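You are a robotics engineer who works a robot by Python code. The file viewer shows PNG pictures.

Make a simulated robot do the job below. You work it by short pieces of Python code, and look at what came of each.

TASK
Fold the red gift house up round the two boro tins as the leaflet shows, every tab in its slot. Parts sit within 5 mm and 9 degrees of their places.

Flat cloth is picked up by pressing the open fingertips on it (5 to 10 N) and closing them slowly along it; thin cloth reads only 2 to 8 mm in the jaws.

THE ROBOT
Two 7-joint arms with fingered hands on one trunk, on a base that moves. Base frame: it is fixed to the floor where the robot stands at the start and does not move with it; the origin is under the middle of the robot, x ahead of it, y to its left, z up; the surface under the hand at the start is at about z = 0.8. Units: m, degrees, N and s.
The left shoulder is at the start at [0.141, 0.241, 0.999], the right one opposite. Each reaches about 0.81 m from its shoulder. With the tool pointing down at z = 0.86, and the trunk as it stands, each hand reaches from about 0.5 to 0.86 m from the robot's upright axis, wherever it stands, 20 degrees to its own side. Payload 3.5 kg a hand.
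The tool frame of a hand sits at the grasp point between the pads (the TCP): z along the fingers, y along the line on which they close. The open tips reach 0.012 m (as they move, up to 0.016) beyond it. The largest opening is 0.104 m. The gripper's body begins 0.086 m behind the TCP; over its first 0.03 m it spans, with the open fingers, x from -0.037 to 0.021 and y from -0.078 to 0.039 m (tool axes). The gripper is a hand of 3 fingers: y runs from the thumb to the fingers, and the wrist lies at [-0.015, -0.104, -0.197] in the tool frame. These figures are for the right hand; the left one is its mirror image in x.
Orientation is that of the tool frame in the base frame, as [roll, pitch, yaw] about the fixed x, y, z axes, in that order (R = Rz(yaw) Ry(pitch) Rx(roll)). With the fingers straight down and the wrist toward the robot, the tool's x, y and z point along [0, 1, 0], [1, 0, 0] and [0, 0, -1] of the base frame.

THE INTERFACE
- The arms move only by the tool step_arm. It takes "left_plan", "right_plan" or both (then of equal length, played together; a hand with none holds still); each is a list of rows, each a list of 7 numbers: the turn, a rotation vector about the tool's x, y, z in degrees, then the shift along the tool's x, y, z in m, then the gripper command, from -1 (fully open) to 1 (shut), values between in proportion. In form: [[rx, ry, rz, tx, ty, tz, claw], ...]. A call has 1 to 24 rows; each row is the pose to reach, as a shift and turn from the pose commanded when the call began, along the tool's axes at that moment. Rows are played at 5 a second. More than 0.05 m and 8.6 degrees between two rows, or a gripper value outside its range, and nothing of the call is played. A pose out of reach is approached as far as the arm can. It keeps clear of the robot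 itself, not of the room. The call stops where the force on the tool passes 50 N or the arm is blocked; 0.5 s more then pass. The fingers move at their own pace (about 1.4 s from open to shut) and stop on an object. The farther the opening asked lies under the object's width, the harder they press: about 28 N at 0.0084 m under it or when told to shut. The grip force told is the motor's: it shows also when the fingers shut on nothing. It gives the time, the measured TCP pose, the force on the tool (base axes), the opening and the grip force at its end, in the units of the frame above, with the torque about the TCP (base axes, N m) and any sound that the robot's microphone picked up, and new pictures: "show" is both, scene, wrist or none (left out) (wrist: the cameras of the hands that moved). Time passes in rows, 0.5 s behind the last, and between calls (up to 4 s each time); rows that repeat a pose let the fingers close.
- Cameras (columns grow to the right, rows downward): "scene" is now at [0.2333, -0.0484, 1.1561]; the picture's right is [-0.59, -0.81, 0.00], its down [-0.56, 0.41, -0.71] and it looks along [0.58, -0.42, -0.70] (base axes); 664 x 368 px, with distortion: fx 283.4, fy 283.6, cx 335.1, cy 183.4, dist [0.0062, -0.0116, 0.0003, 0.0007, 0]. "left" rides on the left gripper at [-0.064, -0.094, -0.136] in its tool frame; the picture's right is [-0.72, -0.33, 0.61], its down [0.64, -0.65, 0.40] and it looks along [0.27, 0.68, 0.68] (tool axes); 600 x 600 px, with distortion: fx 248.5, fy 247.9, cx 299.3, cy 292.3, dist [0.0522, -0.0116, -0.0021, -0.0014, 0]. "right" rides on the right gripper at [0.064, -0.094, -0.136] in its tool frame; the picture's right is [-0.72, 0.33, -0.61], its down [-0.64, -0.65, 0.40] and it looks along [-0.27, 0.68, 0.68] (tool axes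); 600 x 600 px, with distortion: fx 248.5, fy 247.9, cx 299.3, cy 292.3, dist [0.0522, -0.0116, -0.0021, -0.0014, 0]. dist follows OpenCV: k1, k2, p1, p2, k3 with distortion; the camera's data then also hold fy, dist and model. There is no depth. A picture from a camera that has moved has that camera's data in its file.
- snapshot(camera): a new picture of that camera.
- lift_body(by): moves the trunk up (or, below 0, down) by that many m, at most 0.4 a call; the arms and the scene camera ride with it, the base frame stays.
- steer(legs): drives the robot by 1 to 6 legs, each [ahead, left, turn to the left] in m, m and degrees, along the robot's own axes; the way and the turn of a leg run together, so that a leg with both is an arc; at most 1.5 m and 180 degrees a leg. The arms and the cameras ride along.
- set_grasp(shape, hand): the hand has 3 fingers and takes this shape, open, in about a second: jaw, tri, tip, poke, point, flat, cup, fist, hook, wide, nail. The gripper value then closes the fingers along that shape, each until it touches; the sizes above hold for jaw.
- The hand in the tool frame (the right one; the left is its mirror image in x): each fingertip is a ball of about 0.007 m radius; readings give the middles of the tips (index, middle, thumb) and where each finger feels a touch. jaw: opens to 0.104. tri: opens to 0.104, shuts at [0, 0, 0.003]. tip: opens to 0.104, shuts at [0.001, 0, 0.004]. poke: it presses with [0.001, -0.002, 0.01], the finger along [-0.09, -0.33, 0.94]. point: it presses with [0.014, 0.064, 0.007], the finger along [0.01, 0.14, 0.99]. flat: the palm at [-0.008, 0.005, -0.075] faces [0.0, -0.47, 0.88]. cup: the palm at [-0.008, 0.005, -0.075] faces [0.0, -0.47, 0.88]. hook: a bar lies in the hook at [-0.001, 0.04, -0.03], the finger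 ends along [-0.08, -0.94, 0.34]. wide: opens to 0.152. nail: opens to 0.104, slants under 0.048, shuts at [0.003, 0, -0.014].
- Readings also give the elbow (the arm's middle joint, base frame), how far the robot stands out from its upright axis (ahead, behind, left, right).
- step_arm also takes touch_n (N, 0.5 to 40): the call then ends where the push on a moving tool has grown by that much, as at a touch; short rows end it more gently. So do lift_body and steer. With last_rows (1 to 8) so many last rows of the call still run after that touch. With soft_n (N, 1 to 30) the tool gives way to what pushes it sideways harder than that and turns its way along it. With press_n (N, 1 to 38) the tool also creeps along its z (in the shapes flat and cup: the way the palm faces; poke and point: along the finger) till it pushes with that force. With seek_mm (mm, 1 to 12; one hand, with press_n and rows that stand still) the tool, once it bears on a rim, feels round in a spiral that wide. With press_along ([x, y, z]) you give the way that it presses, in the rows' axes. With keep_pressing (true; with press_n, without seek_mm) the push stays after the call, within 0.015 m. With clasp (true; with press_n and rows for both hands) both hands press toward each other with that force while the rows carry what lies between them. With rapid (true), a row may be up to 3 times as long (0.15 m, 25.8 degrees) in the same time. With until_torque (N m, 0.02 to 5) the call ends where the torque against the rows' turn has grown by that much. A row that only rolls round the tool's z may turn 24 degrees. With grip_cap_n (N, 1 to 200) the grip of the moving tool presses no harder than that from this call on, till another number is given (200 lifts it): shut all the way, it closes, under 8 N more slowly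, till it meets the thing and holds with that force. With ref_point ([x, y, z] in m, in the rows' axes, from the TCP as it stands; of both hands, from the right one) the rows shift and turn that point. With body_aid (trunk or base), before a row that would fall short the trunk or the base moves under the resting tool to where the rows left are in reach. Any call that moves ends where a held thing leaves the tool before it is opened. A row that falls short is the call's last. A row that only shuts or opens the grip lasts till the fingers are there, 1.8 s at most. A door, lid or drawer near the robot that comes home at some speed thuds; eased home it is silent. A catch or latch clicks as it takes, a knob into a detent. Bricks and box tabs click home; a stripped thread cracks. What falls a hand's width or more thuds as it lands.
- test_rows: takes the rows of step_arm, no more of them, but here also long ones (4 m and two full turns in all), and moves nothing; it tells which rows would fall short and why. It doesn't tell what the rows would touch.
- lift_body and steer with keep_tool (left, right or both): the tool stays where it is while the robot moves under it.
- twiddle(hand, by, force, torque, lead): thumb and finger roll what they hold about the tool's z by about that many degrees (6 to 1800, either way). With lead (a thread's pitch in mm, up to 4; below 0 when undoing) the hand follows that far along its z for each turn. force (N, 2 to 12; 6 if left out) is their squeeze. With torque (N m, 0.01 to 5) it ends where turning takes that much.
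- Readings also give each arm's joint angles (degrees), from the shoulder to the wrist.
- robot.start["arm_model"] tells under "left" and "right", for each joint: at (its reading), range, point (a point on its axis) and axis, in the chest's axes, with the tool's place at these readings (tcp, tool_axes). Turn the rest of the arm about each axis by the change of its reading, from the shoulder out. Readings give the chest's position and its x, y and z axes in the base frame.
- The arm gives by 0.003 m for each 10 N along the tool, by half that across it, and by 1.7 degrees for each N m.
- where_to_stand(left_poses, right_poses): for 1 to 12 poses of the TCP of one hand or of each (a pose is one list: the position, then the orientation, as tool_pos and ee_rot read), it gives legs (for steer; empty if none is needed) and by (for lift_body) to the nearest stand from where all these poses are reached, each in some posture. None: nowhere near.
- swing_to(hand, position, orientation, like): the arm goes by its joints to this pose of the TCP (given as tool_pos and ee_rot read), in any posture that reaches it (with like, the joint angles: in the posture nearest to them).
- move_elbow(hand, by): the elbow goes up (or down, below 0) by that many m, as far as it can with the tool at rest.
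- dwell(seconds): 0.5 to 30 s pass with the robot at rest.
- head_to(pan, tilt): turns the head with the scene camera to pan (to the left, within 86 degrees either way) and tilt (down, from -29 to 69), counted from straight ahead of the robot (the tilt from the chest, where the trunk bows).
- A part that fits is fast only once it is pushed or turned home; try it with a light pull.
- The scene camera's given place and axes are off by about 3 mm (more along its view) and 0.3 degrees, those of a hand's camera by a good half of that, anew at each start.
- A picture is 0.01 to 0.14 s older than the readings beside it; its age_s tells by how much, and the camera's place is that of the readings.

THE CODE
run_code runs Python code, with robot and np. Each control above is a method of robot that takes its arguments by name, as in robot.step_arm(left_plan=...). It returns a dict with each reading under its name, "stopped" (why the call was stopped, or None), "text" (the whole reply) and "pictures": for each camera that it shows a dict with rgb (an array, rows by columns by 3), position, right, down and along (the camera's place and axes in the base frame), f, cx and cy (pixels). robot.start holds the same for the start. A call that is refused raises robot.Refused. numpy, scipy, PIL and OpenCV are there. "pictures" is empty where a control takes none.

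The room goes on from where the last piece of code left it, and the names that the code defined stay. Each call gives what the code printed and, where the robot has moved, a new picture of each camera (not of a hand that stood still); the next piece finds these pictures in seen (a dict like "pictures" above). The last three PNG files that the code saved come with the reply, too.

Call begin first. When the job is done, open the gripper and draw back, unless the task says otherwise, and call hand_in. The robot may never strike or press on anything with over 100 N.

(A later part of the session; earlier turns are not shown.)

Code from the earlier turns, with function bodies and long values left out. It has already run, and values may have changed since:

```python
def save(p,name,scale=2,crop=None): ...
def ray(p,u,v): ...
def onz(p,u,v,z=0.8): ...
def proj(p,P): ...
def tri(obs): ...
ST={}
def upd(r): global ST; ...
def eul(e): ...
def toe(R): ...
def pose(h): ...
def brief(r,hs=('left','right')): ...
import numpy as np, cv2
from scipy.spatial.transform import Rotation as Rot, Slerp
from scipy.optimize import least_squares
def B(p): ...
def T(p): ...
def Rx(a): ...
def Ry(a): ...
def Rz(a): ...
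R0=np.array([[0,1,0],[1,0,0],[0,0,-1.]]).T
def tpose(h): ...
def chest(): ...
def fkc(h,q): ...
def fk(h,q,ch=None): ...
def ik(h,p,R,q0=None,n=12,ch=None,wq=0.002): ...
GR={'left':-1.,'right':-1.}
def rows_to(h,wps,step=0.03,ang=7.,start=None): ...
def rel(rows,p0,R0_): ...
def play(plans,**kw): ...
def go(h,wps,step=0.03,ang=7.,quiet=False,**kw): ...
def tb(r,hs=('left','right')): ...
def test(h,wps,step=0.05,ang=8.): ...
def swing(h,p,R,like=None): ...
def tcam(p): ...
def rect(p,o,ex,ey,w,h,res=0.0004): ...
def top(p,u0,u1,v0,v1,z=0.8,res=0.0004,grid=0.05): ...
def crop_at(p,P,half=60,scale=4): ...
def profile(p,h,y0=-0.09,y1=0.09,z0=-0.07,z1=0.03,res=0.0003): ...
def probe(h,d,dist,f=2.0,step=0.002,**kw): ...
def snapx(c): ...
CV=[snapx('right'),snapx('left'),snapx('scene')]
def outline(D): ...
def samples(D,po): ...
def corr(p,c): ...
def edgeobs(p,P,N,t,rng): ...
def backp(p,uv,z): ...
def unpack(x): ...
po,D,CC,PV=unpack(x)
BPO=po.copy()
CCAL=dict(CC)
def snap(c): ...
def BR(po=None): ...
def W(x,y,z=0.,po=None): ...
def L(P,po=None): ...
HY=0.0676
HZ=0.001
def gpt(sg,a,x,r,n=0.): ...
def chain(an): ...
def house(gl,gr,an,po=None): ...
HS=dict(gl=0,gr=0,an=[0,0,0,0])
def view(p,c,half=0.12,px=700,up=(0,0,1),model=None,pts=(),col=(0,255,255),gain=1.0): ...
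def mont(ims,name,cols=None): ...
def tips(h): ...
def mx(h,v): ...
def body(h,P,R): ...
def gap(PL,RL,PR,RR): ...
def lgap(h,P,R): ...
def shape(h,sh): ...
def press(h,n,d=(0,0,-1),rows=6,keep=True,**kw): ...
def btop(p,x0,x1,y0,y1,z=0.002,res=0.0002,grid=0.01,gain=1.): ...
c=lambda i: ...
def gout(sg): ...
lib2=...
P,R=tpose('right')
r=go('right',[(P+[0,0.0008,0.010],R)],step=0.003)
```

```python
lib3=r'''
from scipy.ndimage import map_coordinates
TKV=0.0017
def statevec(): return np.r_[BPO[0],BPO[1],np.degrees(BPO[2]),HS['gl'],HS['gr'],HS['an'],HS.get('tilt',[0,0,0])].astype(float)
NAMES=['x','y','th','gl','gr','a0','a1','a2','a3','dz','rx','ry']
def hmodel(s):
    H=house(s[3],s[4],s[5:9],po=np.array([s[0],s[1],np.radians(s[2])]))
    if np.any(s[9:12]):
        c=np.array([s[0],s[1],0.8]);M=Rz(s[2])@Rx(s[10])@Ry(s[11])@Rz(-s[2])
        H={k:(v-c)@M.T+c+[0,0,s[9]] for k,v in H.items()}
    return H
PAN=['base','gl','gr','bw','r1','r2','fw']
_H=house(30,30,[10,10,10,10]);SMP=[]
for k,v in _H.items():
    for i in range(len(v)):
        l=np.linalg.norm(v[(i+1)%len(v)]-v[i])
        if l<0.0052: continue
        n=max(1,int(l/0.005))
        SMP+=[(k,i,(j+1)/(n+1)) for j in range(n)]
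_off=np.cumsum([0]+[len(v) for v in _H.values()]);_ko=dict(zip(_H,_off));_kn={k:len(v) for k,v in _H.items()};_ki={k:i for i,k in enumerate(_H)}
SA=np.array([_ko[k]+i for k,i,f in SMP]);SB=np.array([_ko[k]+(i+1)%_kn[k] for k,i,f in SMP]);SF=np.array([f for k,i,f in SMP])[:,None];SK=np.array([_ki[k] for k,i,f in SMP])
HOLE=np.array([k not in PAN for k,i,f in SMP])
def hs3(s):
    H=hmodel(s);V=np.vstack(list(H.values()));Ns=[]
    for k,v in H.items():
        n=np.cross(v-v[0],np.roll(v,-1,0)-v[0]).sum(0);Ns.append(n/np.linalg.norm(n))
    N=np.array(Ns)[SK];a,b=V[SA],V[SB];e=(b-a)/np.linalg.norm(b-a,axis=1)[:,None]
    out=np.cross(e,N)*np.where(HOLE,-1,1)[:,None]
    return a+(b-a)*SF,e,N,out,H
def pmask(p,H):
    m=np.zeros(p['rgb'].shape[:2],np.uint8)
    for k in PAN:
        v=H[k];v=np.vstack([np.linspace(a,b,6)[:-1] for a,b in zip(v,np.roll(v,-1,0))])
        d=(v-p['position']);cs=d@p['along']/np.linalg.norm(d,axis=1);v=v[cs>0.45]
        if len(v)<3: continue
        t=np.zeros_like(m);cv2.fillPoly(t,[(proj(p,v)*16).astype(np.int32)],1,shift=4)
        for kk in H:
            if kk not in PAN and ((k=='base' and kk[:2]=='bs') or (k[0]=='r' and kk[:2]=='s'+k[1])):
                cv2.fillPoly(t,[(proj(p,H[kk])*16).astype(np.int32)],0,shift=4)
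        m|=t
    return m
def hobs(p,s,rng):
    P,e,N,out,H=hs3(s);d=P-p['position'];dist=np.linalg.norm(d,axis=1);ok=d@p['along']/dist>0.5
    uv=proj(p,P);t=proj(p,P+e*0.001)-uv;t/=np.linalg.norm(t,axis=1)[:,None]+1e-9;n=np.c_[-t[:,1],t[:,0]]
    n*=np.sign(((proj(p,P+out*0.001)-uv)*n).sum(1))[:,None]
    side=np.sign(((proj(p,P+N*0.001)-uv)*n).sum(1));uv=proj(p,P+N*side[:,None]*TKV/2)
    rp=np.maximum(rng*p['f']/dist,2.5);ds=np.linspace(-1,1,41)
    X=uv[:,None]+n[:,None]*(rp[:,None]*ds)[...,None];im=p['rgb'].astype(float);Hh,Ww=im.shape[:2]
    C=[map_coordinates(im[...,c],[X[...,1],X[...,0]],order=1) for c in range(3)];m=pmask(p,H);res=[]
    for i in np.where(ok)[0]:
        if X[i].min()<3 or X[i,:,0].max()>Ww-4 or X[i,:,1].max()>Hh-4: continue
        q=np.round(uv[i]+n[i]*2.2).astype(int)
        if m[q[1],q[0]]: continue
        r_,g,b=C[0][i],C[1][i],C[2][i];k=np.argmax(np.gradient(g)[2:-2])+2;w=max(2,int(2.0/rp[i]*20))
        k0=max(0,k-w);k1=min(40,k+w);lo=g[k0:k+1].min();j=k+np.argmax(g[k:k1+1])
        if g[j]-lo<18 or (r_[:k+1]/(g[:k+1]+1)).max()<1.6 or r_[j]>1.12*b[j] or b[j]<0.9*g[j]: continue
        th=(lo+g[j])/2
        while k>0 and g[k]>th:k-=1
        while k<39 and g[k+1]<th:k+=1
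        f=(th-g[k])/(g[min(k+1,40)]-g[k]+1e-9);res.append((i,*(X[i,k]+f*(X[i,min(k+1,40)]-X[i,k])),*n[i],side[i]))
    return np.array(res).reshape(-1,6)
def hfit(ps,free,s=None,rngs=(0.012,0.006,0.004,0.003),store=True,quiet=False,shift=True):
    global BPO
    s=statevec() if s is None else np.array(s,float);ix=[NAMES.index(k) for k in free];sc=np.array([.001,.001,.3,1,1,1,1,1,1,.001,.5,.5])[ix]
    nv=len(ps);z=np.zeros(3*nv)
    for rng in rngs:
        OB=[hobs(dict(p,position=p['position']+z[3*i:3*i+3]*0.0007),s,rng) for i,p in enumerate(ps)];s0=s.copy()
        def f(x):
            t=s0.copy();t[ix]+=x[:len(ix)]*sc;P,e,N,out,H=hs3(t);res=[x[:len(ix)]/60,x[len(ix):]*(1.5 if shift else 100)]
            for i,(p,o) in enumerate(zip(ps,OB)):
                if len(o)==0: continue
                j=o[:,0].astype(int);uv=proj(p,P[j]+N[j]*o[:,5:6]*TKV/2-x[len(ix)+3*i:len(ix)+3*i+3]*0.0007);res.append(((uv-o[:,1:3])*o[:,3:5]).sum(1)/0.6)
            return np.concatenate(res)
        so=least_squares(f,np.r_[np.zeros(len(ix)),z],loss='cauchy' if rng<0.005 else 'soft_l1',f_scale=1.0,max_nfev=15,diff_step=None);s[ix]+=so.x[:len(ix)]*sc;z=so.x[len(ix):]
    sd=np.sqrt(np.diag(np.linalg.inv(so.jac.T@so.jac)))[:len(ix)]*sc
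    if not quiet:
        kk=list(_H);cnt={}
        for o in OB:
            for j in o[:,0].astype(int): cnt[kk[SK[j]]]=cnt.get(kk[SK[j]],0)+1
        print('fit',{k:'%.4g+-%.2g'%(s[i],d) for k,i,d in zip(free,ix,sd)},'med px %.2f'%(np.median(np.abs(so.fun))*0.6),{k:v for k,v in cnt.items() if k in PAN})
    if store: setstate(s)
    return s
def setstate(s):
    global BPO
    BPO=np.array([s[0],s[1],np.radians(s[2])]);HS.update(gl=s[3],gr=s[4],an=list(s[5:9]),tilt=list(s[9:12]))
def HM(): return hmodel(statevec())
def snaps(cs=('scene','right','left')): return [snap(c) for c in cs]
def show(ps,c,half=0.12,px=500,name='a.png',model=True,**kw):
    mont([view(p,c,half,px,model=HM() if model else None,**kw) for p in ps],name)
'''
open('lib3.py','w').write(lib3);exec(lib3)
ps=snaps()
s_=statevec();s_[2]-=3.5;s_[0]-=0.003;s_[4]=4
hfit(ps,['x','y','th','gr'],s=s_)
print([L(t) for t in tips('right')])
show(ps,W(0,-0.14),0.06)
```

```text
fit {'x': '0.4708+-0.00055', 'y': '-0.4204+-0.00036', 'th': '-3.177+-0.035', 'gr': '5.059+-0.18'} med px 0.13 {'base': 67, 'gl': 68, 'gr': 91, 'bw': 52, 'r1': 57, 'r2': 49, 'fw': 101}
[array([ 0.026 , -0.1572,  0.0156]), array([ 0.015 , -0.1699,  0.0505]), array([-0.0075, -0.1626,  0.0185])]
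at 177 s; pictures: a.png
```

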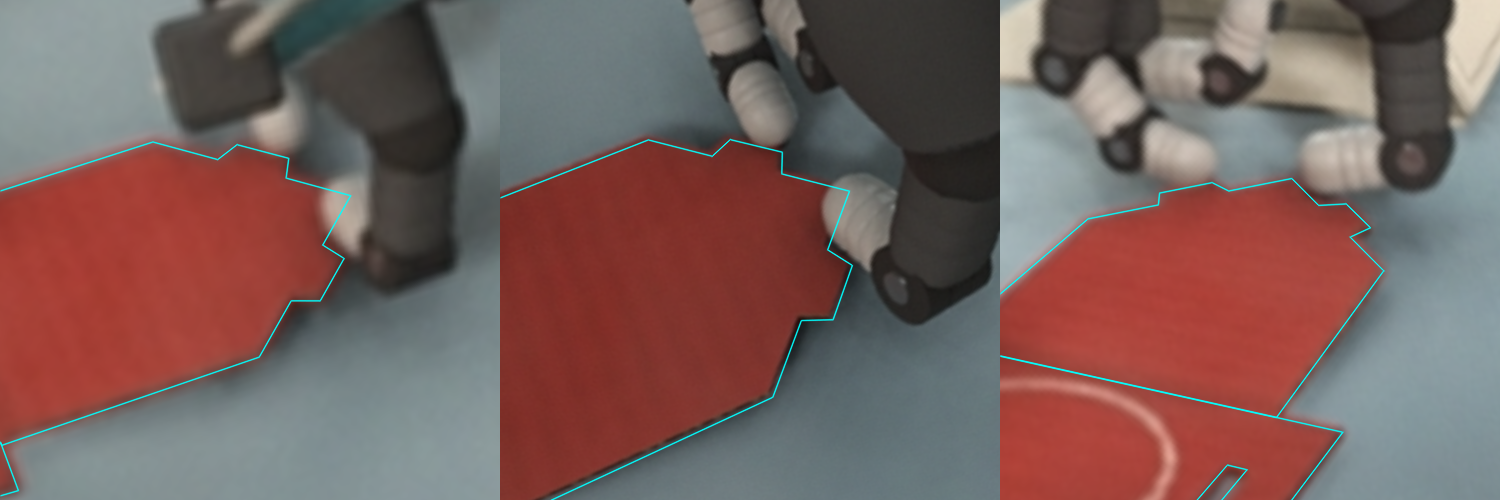

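```python
def arc_g(h,sg,da,roll=1.0,n=None,pt=None):
    """waypoints that turn the tool about a gable's hinge by da; pt: tool point that follows the arc"""
    P,R=tpose(h);ax=BR()[:,0]*sg;o=W(0,sg*HY,HZ);n=n or max(2,int(np.ceil(abs(da)/2.5)));wps=[]
    pt=np.zeros(3) if pt is None else np.array(pt);Q=P+R@pt
    for i in range(1,n+1):
        M=Rot.from_rotvec(ax*np.radians(da*i/n)).as_matrix();Rn=Rot.from_rotvec(ax*np.radians(da*roll*i/n)).as_matrix()@R
        wps.append((o+M@(Q-o)-Rn@pt,Rn))
    return wps
w=arc_g('right',-1,25)
print(gap(*tpose('left'),*w[-1]));test('right',w)
r=go('right',w);tb(r,['left'])
ps=snaps();s_=statevec();s_[4]=30
hfit(ps,['x','y','th','gr'],s=s_)
print([L(t) for t in tips('right')])
show(ps,W(0,-0.12,0.03),0.08)
```

```text
(0.107, (0, 6))
every row is in reach
right fingertips at the last pose, as now bent (base frame): [[0.325, -0.669, 0.851], [0.316, -0.663, 0.89], [0.292, -0.662, 0.856]]
t 179.0 stopped: None
  right p [ 0.4801 -0.5726  0.8417] z [-0.03 -0.43 -0.9 ] y [ 1.    0.01 -0.03] F [ 0.5 -4.3  1.4] w 0.0069 g 5.2 J [120.9, 26.7, -97.6, 106.1, 58.7, -97.7, 67.4]
  * left_touch: [[-0.0157, 0.0661, 0.005], -, -]
  * right_touch: [[0.0069, -0.0003, -0.0053], -, [-0.0024, -0.021, -0.0085]]
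  * right joints allow a turn about the tool's z of: [100.0, -140.0]
t 179.0 stopped: None
  left p [ 0.4536 -0.316   0.8056] z [ 0.01 -0.02 -1.  ] y [ 0.5  -0.87  0.03] F [-2.4  1.9 10.3] w 0.0001 g 0.1 J [106.7, 45.7, -86.1, 107.1, 86.9, -53.8, 2.3]
  * left_touch: [[-0.0157, 0.0661, 0.005], -, -]
  * right_touch: [[0.0069, -0.0003, -0.0053], -, [-0.0024, -0.021, -0.0085]]
  * right joints allow a turn about the tool's z of: [100.0, -140.0]
fit {'x': '0.469+-0.00041', 'y': '-0.4205+-0.00036', 'th': '-4.536+-0.038', 'gr': '30.19+-0.2'} med px 0.12 {'base': 66, 'gl': 67, 'gr': 85, 'bw': 33, 'r1': 39, 'r2': 40, 'fw': 91}
[array([ 0.0268, -0.1414,  0.0513]), array([ 0.0202, -0.1356,  0.0971]), array([ 0.0039, -0.1436,  0.0557])]
at 179 s; pictures: scene, right, left, a.png
```

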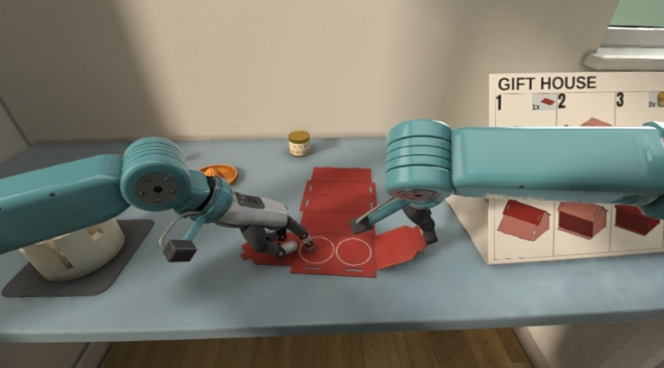

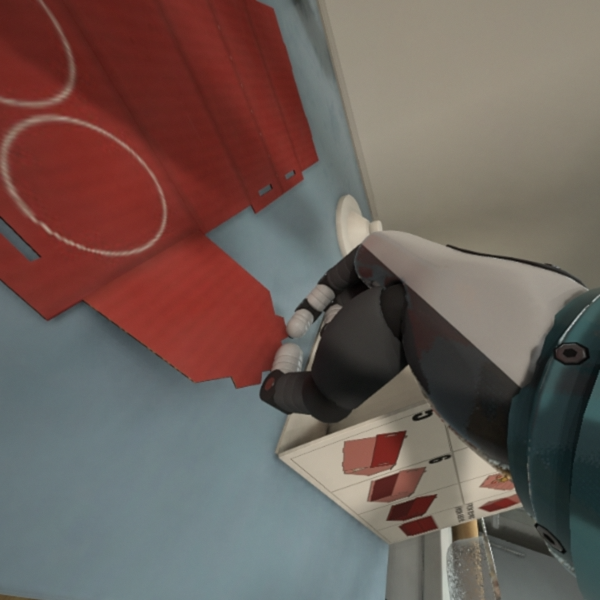

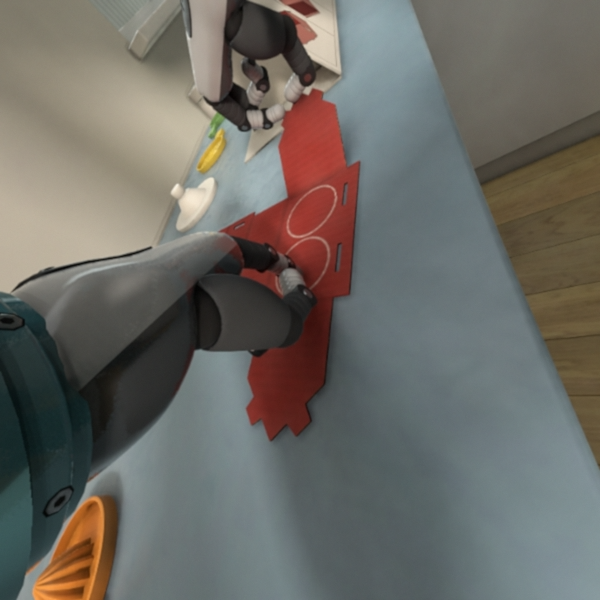

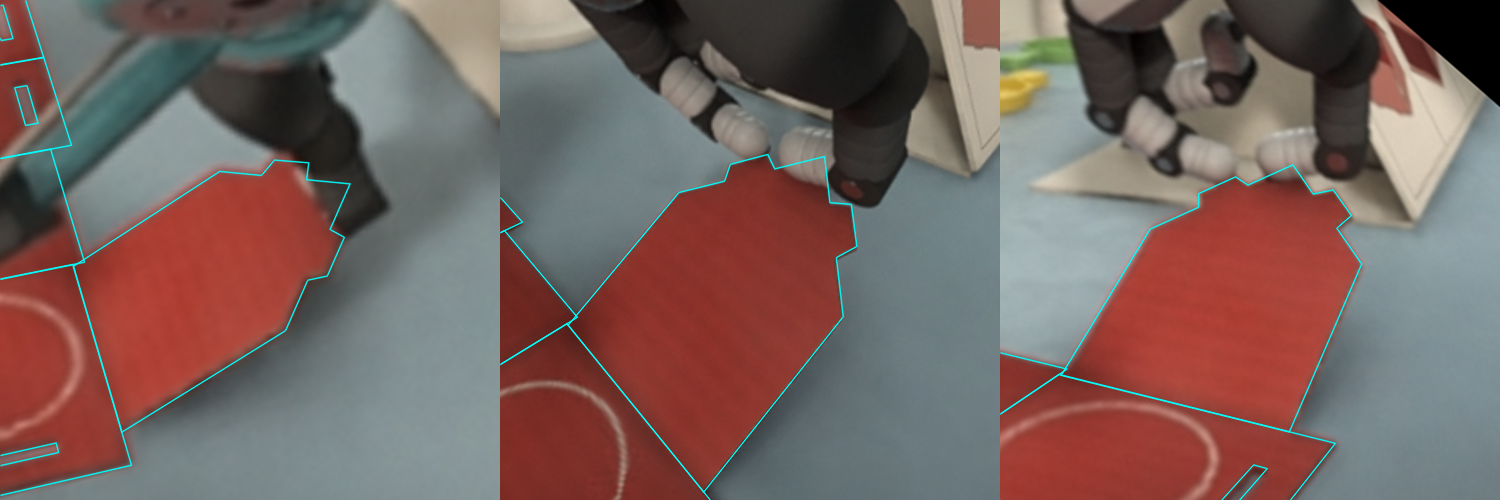

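```python
w=arc_g('right',-1,18,roll=0.7,pt=[0.003,0.0,-0.007])
print(gap(*tpose('left'),*w[-1]))
r=go('right',w);tb(r,['left'])
ps=snaps();s_=statevec();s_[4]=48
hfit(ps,['x','y','th','gr'],s=s_)
print([L(t) for t in tips('right')])
show(ps,W(0,-0.11,0.04),0.08)
```

```text
(0.078, (0, 6))
t 181.1 stopped: None
  right p [ 0.4797 -0.5572  0.8662] z [-0.04 -0.62 -0.79] y [ 1.   -0.   -0.05] F [ 2.3 -4.5  3.2] w 0.0063 g 5.3 J [127.0, 14.8, -104.6, 97.5, 63.5, -103.2, 63.9]
  * left_touch: [[-0.015, 0.0651, 0.0049], -, -]
  * right_touch: [[0.0082, 0.0007, -0.0053], -, [-0.0024, -0.0204, -0.0099]]
  * right joints allow a turn about the tool's z of: [80.0, -120.0]
t 181.1 stopped: None
  left p [ 0.4541 -0.3161  0.8054] z [ 0.02 -0.02 -1.  ] y [ 0.5  -0.86  0.03] F [-1.3  3.5  9.5] w 0.0001 g 0.0 J [106.3, 45.7, -86.3, 106.8, 86.7, -53.4, 2.2]
  * left_touch: [[-0.015, 0.0651, 0.0049], -, -]
  * right_touch: [[0.0082, 0.0007, -0.0053], -, [-0.0024, -0.0204, -0.0099]]
  * right joints allow a turn about the tool's z of: [80.0, -120.0]
fit {'x': '0.4698+-0.00055', 'y': '-0.4207+-0.00034', 'th': '-4.658+-0.039', 'gr': '48.04+-0.22'} med px 0.11 {'base': 67, 'gl': 67, 'gr': 78, 'bw': 38, 'r1': 45, 'r2': 29, 'fw': 57}
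[array([ 0.0247, -0.1239,  0.0735]), array([ 0.0182, -0.1081,  0.1168]), array([ 0.0021, -0.1238,  0.0791])]
at 181 s; pictures: scene, right, a.png
```

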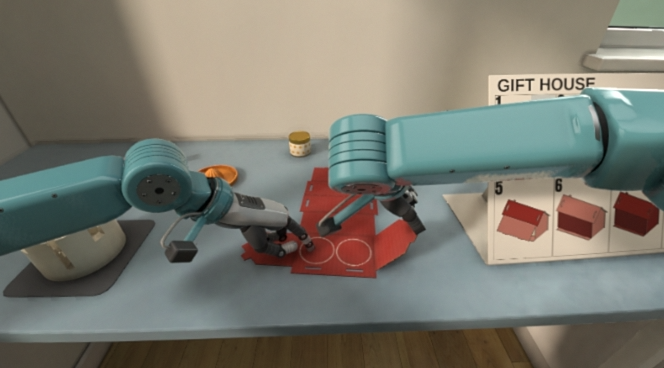

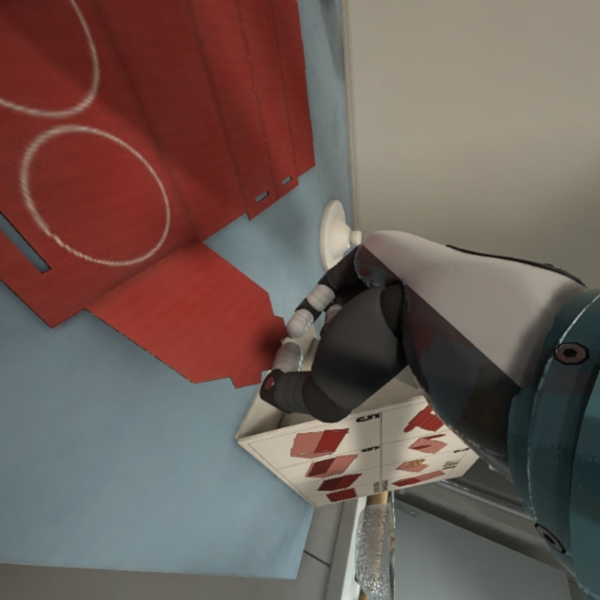

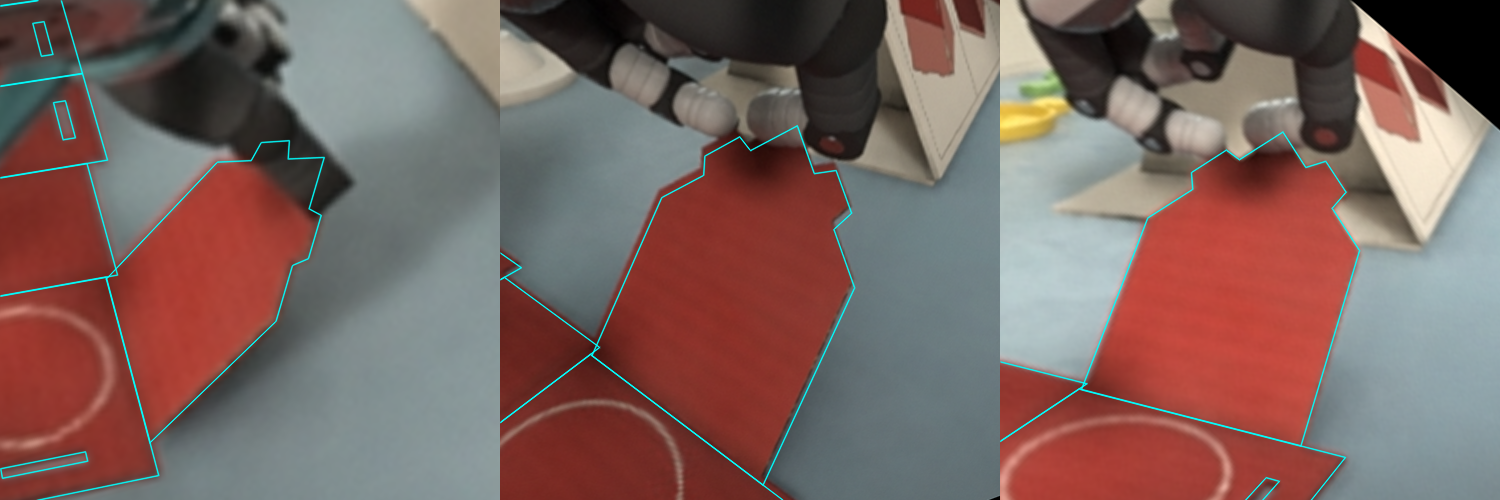

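```python
r=go('right',[(None,None,0.1)])
ps=snaps();s_=statevec()
show(ps,W(0,-0.11,0.04),0.08,name='b.png')
P,R=tpose('right')
r=go('right',[(P+[0,-0.01,0.025],R),(W(-0.01,-0.15,0.13),BR()@R0)])
ps=snaps()
def scan(ps,name,vals,free=()):
    best=[]
    for v in vals:
        s=statevec();s[NAMES.index(name)]=v
        best.append(sum(len(hobs(p,s,0.003)) for p in ps))
    v=vals[int(np.argmax(best))];print('scan',name,v,dict(zip(vals,best)));s=statevec();s[NAMES.index(name)]=v;setstate(s)
scan(ps,'gr',list(range(0,56,4)))
hfit(ps,['x','y','th','gr'])
show(ps,W(0,-0.11,0.03),0.08)
```

```text
t 182.8 stopped: None
  right p [ 0.4797 -0.5572  0.8661] z [-0.04 -0.61 -0.79] y [ 1.   -0.01 -0.05] F [ 0.4 -0.4  0.5] w 0.0468 g 0.2 J [127.0, 14.7, -104.6, 97.6, 63.4, -103.3, 64.2]
  * left_touch: [[-0.016, 0.0665, 0.0053], -, -]
  * right joints allow a turn about the tool's z of: [80.0, -120.0]
t 184.7 stopped: None
  right p [ 0.4478 -0.5684  0.9289] z [-0.    0.01 -1.  ] y [ 1.   -0.07 -0.  ] F [0.3 0.2 0.6] w 0.0467 g 0.0 J [128.0, 41.4, -88.8, 115.3, 72.8, -87.9, 77.2]
  * left_touch: [[-0.0154, 0.0657, 0.0045], -, -]
  * right joints allow a turn about the tool's z of: [140.0, -160.0]
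scan gr 20 {0: 471, 4: 473, 8: 477, 12: 486, 16: 499, 20: 523, 24: 515, 28: 495, 32: 473, 36: 466, 40: 462, 44: 458, 48: 457, 52: 457}
fit {'x': '0.4693+-0.00064', 'y': '-0.4207+-0.00034', 'th': '-4.954+-0.037', 'gr': '23.31+-0.26'} med px 0.13 {'base': 78, 'gl': 74, 'gr': 98, 'bw': 52, 'r1': 58, 'r2': 53, 'fw': 102}
at 185 s; pictures: scene, right, b.png, a.png
```

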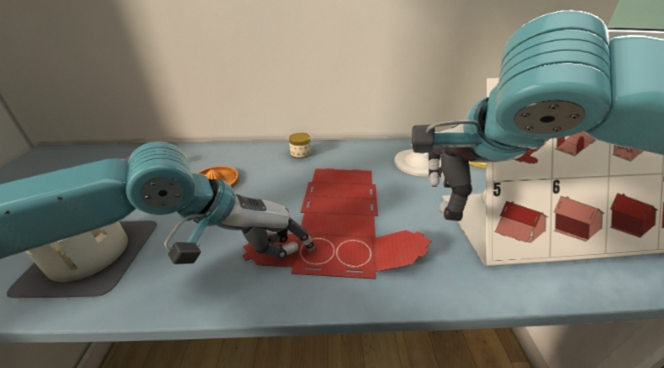

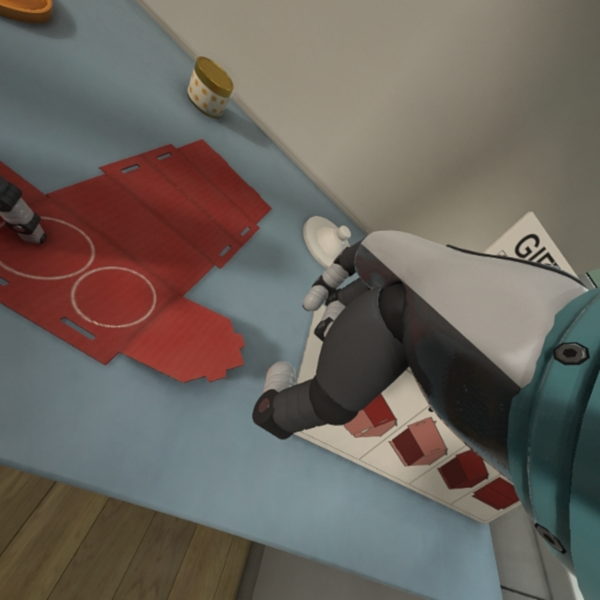

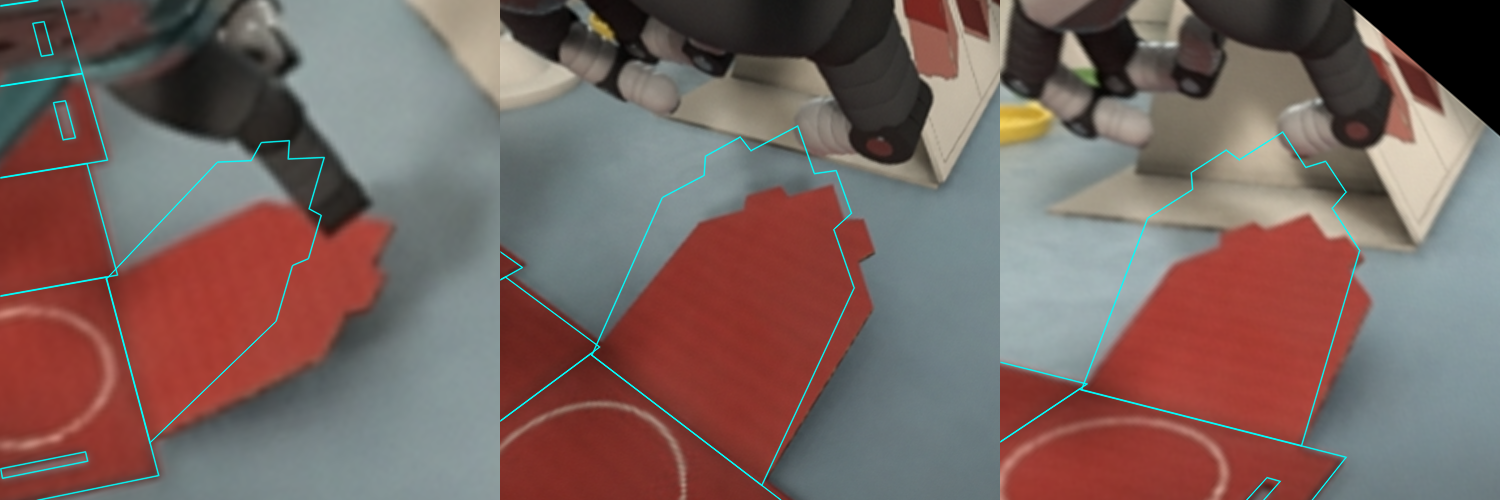

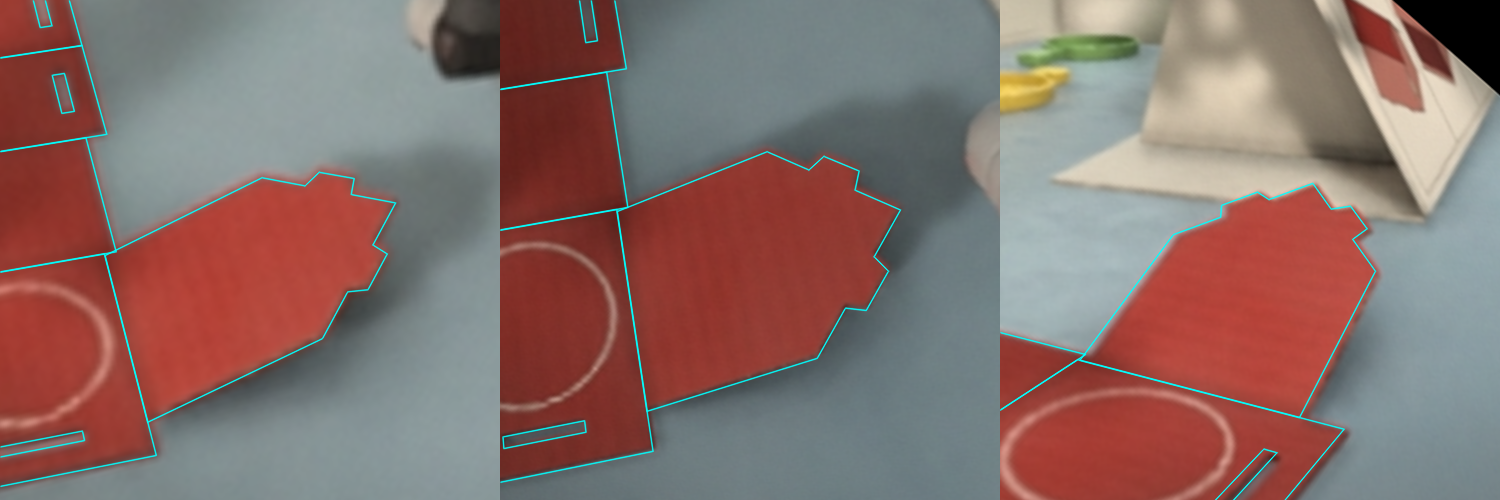

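```python
RP=Rz(35)@Ry(-20)@R0
r=go('right',[(W(-0.07,-0.19,0.11),Rz(20)@Ry(-10)@R0)])
shape('right','point');upd(robot.dwell(seconds=0.5));TPR=np.array(ST['right_fingertips'][0]);print(ST['right_fingertips'])
def tipat(P,R,tp): return (np.array(P)-R@tp,R)
b0=W(*gpt(-1,16,-0.016,0.079,-0.0085));print(L(b0))
dirh=RP[:,1].copy();dirh[2]=0;dirh/=np.linalg.norm(dirh)
w=[tipat(b0-dirh*0.035+[0,0,0.05],RP,TPR),tipat(b0-dirh*0.035+[0,0,0.003],RP,TPR),tipat(b0,RP,TPR)]
for P,R in w: print(lgap('right',P,R),gap(*tpose('left'),P,R))
test('right',w+[tipat(W(*gpt(-1,a,-0.01,0.079,-0.0085)),RP,TPR) for a in(50,80,115)])
r=go('right',w[:2])
print([L(t) for t in tips('right')])
ps=snaps();show(ps,W(-0.02,-0.15,0.03),0.08)
```

```text
t 186.1 stopped: None
  right p [ 0.3839 -0.6027  0.9116] z [ 0.17  0.05 -0.98] y [0.92 0.34 0.18] F [ 0.1 -0.4  0.1] w 0.0467 g 0.0 J [122.9, 65.8, -85.5, 138.9, 67.2, -69.5, 58.4]
  * left_touch: [[-0.0158, 0.0671, 0.0053], -, -]
  * right joints allow a turn about the tool's z of: [110.0, -220.0]
[[0.0143, 0.0631, 0.0], [-0.0097, -0.0066, -0.0573], [0.018, 0.0309, -0.0273]]
[-0.016  -0.1459  0.0146]
0.099 (0.27, (0, 0))
0.077 (0.267, (0, 0))
0.065 (0.24, (0, 0))
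every row is in reach
right fingertips at the last pose, as now bent (base frame): [[0.321, -0.564, 0.874], [0.249, -0.616, 0.905], [0.283, -0.573, 0.889]]
t 189.5 stopped: None
  right p [ 0.3695 -0.6312  0.795 ] z [ 0.28  0.2  -0.94] y [0.77 0.54 0.34] F [ 0.5 -0.2  0. ] w 0.0 g 0.1 J [99.0, 83.8, -95.4, 140.5, 40.3, -31.6, 45.4]
  * left_touch: [[-0.0159, 0.0665, 0.0052], -, -]
  * right joints allow a turn about the tool's z of: [10.0, 0.0]
[array([-0.0448, -0.1694,  0.0166]), array([-0.0946, -0.2424,  0.0466]), array([-0.0775, -0.1926,  0.0312])]
at 190 s; pictures: scene, right, a.png
```

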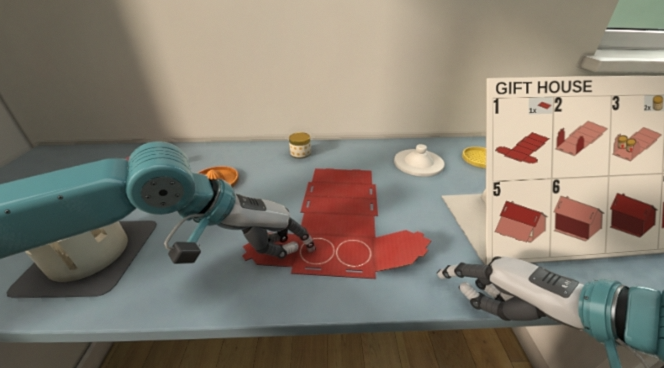

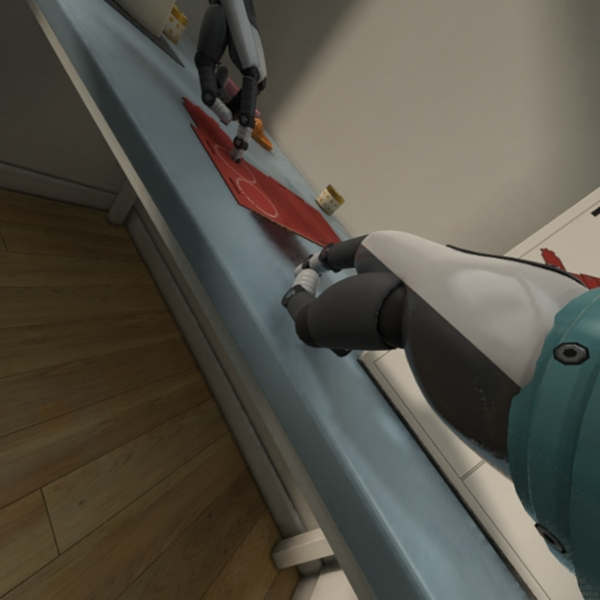

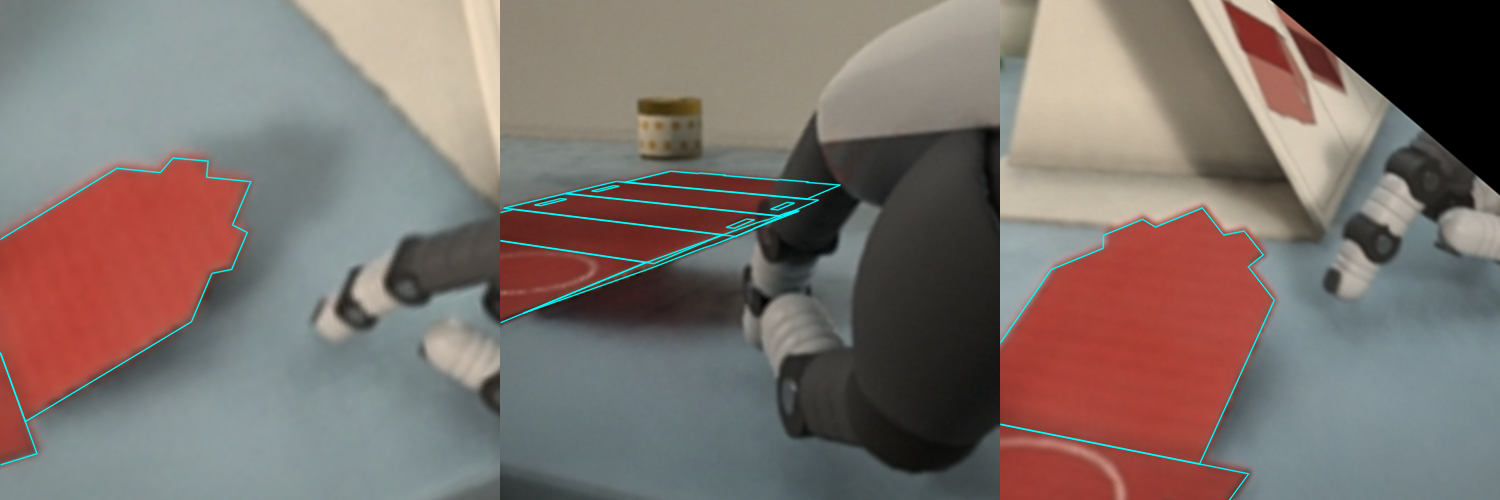

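```python
def gpath(sg,angs,R,tp,x=lambda a:-0.016+0.010*np.clip((a-45)/40,0,1),r=0.079,n=-0.0085):
    return [tipat(W(*gpt(sg,a,x(a),r,n)),R,tp) for a in angs]
r=go('right',[tipat(b0+[0,0,0.002],RP,TPR)],step=0.008)
r=go('right',gpath(-1,np.arange(20,71,5),RP,TPR),step=0.008);tb(r,['left'])
ps=snaps();scan(ps,'gr',list(range(60,84,4)))
hfit(ps,['x','y','th','gr'])
print([L(t) for t in tips('right')])
show(ps,W(0,-0.09,0.05),0.08)
```

```text
t 191.0 stopped: None
  right p [ 0.4013 -0.6119  0.7948] z [ 0.28  0.2  -0.94] y [0.77 0.54 0.35] F [-0.3 -0.2  0.1] w 0.0 g 0.1 J [101.1, 75.4, -96.4, 135.0, 38.4, -33.6, 49.2]
  * left_touch: [[-0.0159, 0.066, 0.0053], -, -]
  * right joints allow a turn about the tool's z of: [120.0, -10.0]
t 193.6 stopped: None
  right p [ 0.4101 -0.5656  0.8514] z [ 0.28  0.2  -0.94] y [0.77 0.54 0.34] F [-0.5 -0.2 -0.6] w 0.0961 g 0.1 J [110.8, 66.3, -93.4, 136.3, 47.2, -45.0, 53.1]
  * left_touch: [[-0.0162, 0.0664, 0.0052], -, -]
  * right_touch: [[0.0172, 0.0683, -0.0038], -, -]
  * right joints allow a turn about the tool's z of: [110.0, -20.0]
t 193.6 stopped: None
  left p [ 0.4543 -0.318   0.8051] z [ 0.02 -0.03 -1.  ] y [ 0.5  -0.87  0.03] F [-0.2  1.7 10.3] w 0.0002 g 0.0 J [105.1, 45.3, -86.6, 106.2, 86.1, -52.5, 1.9]
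  * left_touch: [[-0.0162, 0.0664, 0.0052], -, -]
  * right_touch: [[0.0172, 0.0683, -0.0038], -, -]
  * right joints allow a turn about the tool's z of: [110.0, -20.0]
scan gr 72 {60: 416, 64: 420, 68: 436, 72: 456, 76: 431, 80: 414}
fit {'x': '0.4694+-0.00044', 'y': '-0.4206+-0.00043', 'th': '-4.967+-0.046', 'gr': '71.21+-0.27'} med px 0.12 {'base': 100, 'gl': 88, 'gr': 58, 'bw': 40, 'r1': 45, 'r2': 42, 'fw': 72}
[array([-0.0089, -0.1014,  0.0729]), array([-0.0598, -0.1735,  0.103 ]), array([-0.0427, -0.1237,  0.0876])]
at 194 s; pictures: scene, right, a.png
```

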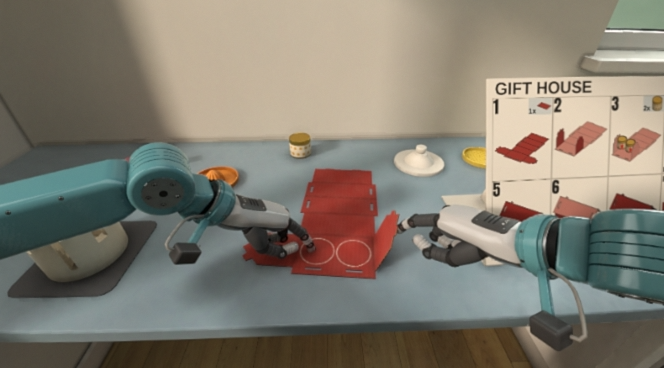

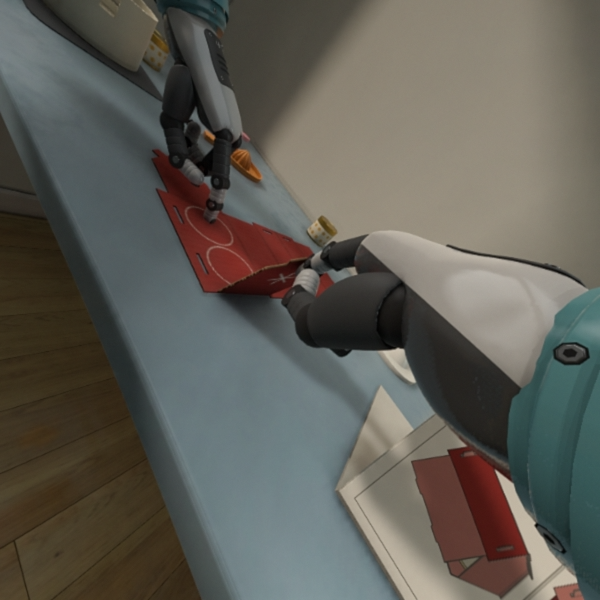

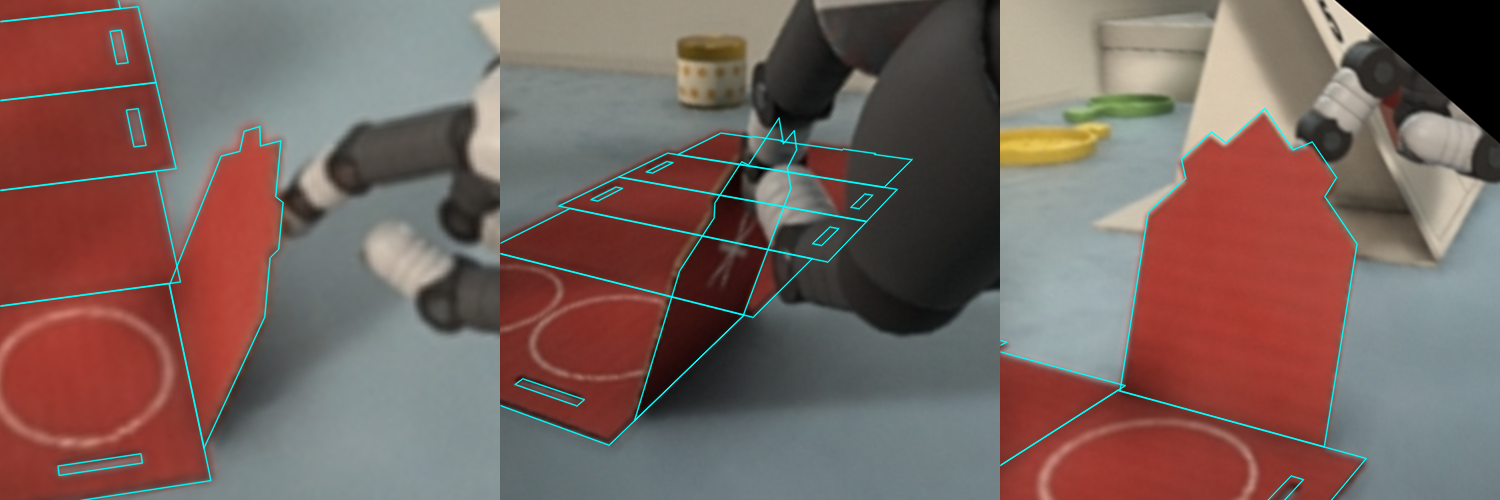

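```python
def overfold(h,sg,a,R,tp,a0=70,back=66):
    k='gl' if sg>0 else 'gr'
    r=go(h,gpath(sg,np.r_[np.arange(a0+4,a-3,4),a-3,a-1.5,a,a],R,tp),step=0.008,quiet=True)
    ps=snaps();s=statevec();s[NAMES.index(k)]=a+1;hfit(ps,['x','y','th',k],s=s,rngs=(0.006,0.004,0.003));a1=HS[k];p1=ps
    r=go(h,gpath(sg,np.r_[np.arange(a-4,back,-4),back],R,tp),step=0.008,quiet=True);upd(robot.dwell(seconds=1))
    ps=snaps();s=statevec();s[NAMES.index(k)]=a1-25;hfit(ps,['x','y','th',k],s=s)
    print('nominal',a,'held',a1,'rest',HS[k],r['stopped']);return ps
ps=overfold('right',-1,105,RP,TPR)
show(ps,W(0,-0.07,0.05),0.08)
```

```text
fit {'x': '0.4705+-0.00044', 'y': '-0.421+-0.00049', 'th': '-4.946+-0.043', 'gr': '105.8+-0.22'} med px 0.12 {'base': 121, 'gl': 92, 'gr': 66, 'bw': 40, 'r1': 40, 'r2': 34, 'fw': 56}
fit {'x': '0.4698+-0.0004', 'y': '-0.4203+-0.00048', 'th': '-4.944+-0.046', 'gr': '69.09+-0.27'} med px 0.11 {'base': 101, 'gl': 91, 'gr': 57, 'bw': 43, 'r1': 45, 'r2': 42, 'fw': 73}
nominal 105 held 105.79195592823174 rest 69.0901162742037 None
at 200 s; pictures: scene, right, a.png
```

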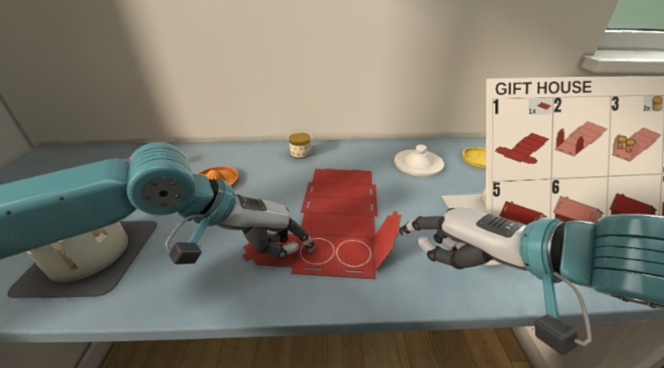

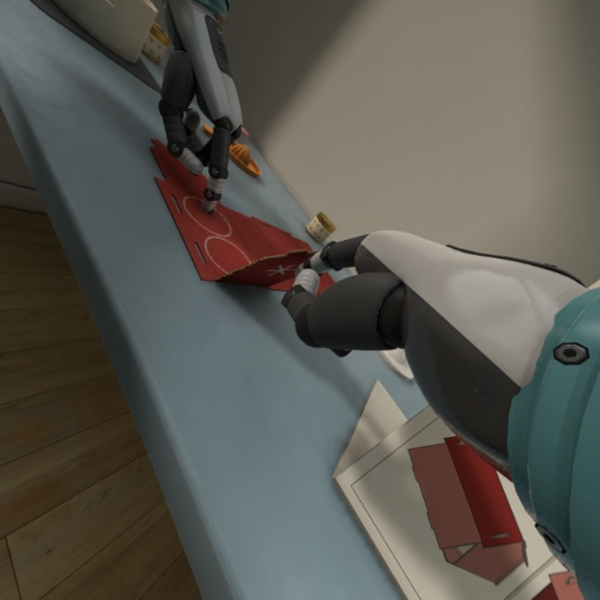

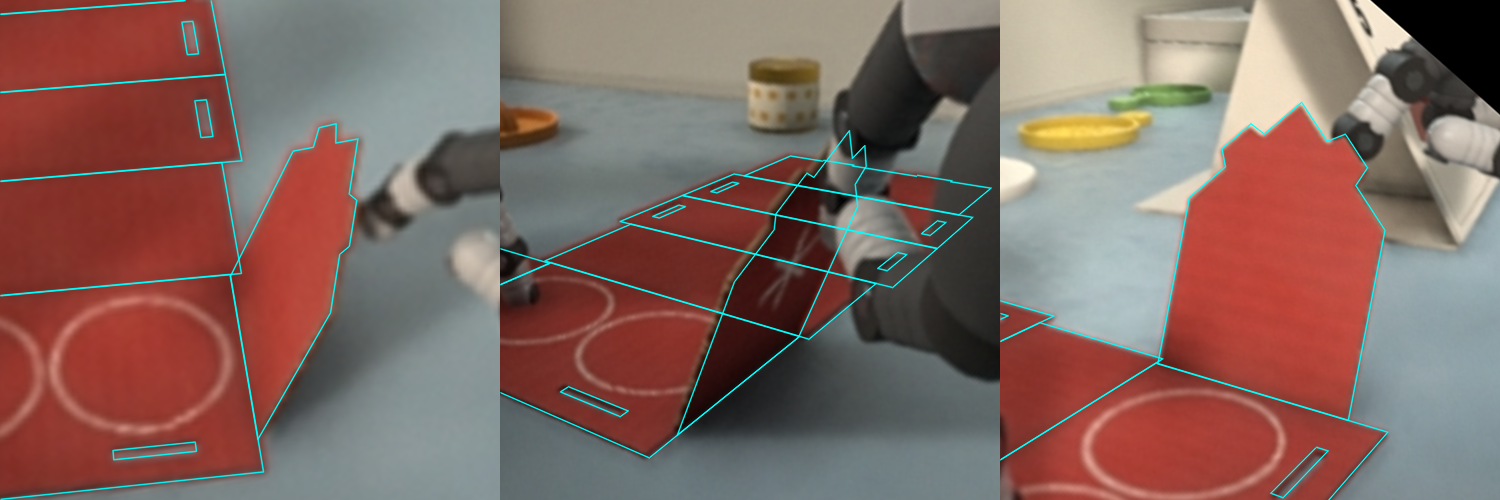

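```python
def overfold(h,sg,a,R,tp,a0=70,back=66):
    k='gl' if sg>0 else 'gr'
    r=go(h,gpath(sg,np.r_[np.arange(a0+4,a-3,4),a-3,a-1.5,a,a],R,tp),step=0.008,quiet=True)
    ps=snaps();s=statevec();s[NAMES.index(k)]=a+1;hfit(ps,['x','y','th',k],s=s,rngs=(0.006,0.004,0.003));a1=HS[k];show(ps,W(0,sg*0.05,0.05),0.08,name='b.png')
    r=go(h,gpath(sg,np.r_[np.arange(a-4,back,-4),back],R,tp),step=0.008,quiet=True);upd(robot.dwell(seconds=1))
    ps=snaps();s=statevec();s[NAMES.index(k)]=0.79*a1-14.7;hfit(ps,['x','y','th',k],s=s)
    print('nominal',a,'held',a1,'rest',HS[k],r['stopped']);return ps
ps=overfold('right',-1,122,RP,TPR,a0=66,back=70)
show(ps,W(0,-0.07,0.05),0.08)
upd(robot.dwell(seconds=15));ps=snaps();hfit(ps,['x','y','th','gr'])
```

```text
fit {'x': '0.4698+-0.00031', 'y': '-0.4206+-0.00034', 'th': '-4.985+-0.045', 'gr': '122+-0.19'} med px 0.12 {'base': 114, 'gl': 94, 'gr': 61, 'bw': 34, 'r1': 37, 'r2': 29, 'fw': 57}
fit {'x': '0.47+-0.00037', 'y': '-0.4206+-0.00046', 'th': '-4.985+-0.046', 'gr': '83.4+-0.24'} med px 0.11 {'base': 106, 'gl': 91, 'gr': 61, 'bw': 35, 'r1': 43, 'r2': 38, 'fw': 56}
nominal 122 held 121.9937366397162 rest 83.40022136932281 None
fit {'x': '0.4701+-0.00035', 'y': '-0.4207+-0.00044', 'th': '-4.999+-0.045', 'gr': '83.4+-0.22'} med px 0.12 {'base': 107, 'gl': 89, 'gr': 64, 'bw': 35, 'r1': 42, 'r2': 38, 'fw': 56}
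at 223 s; pictures: scene, right, b.png, a.png
```

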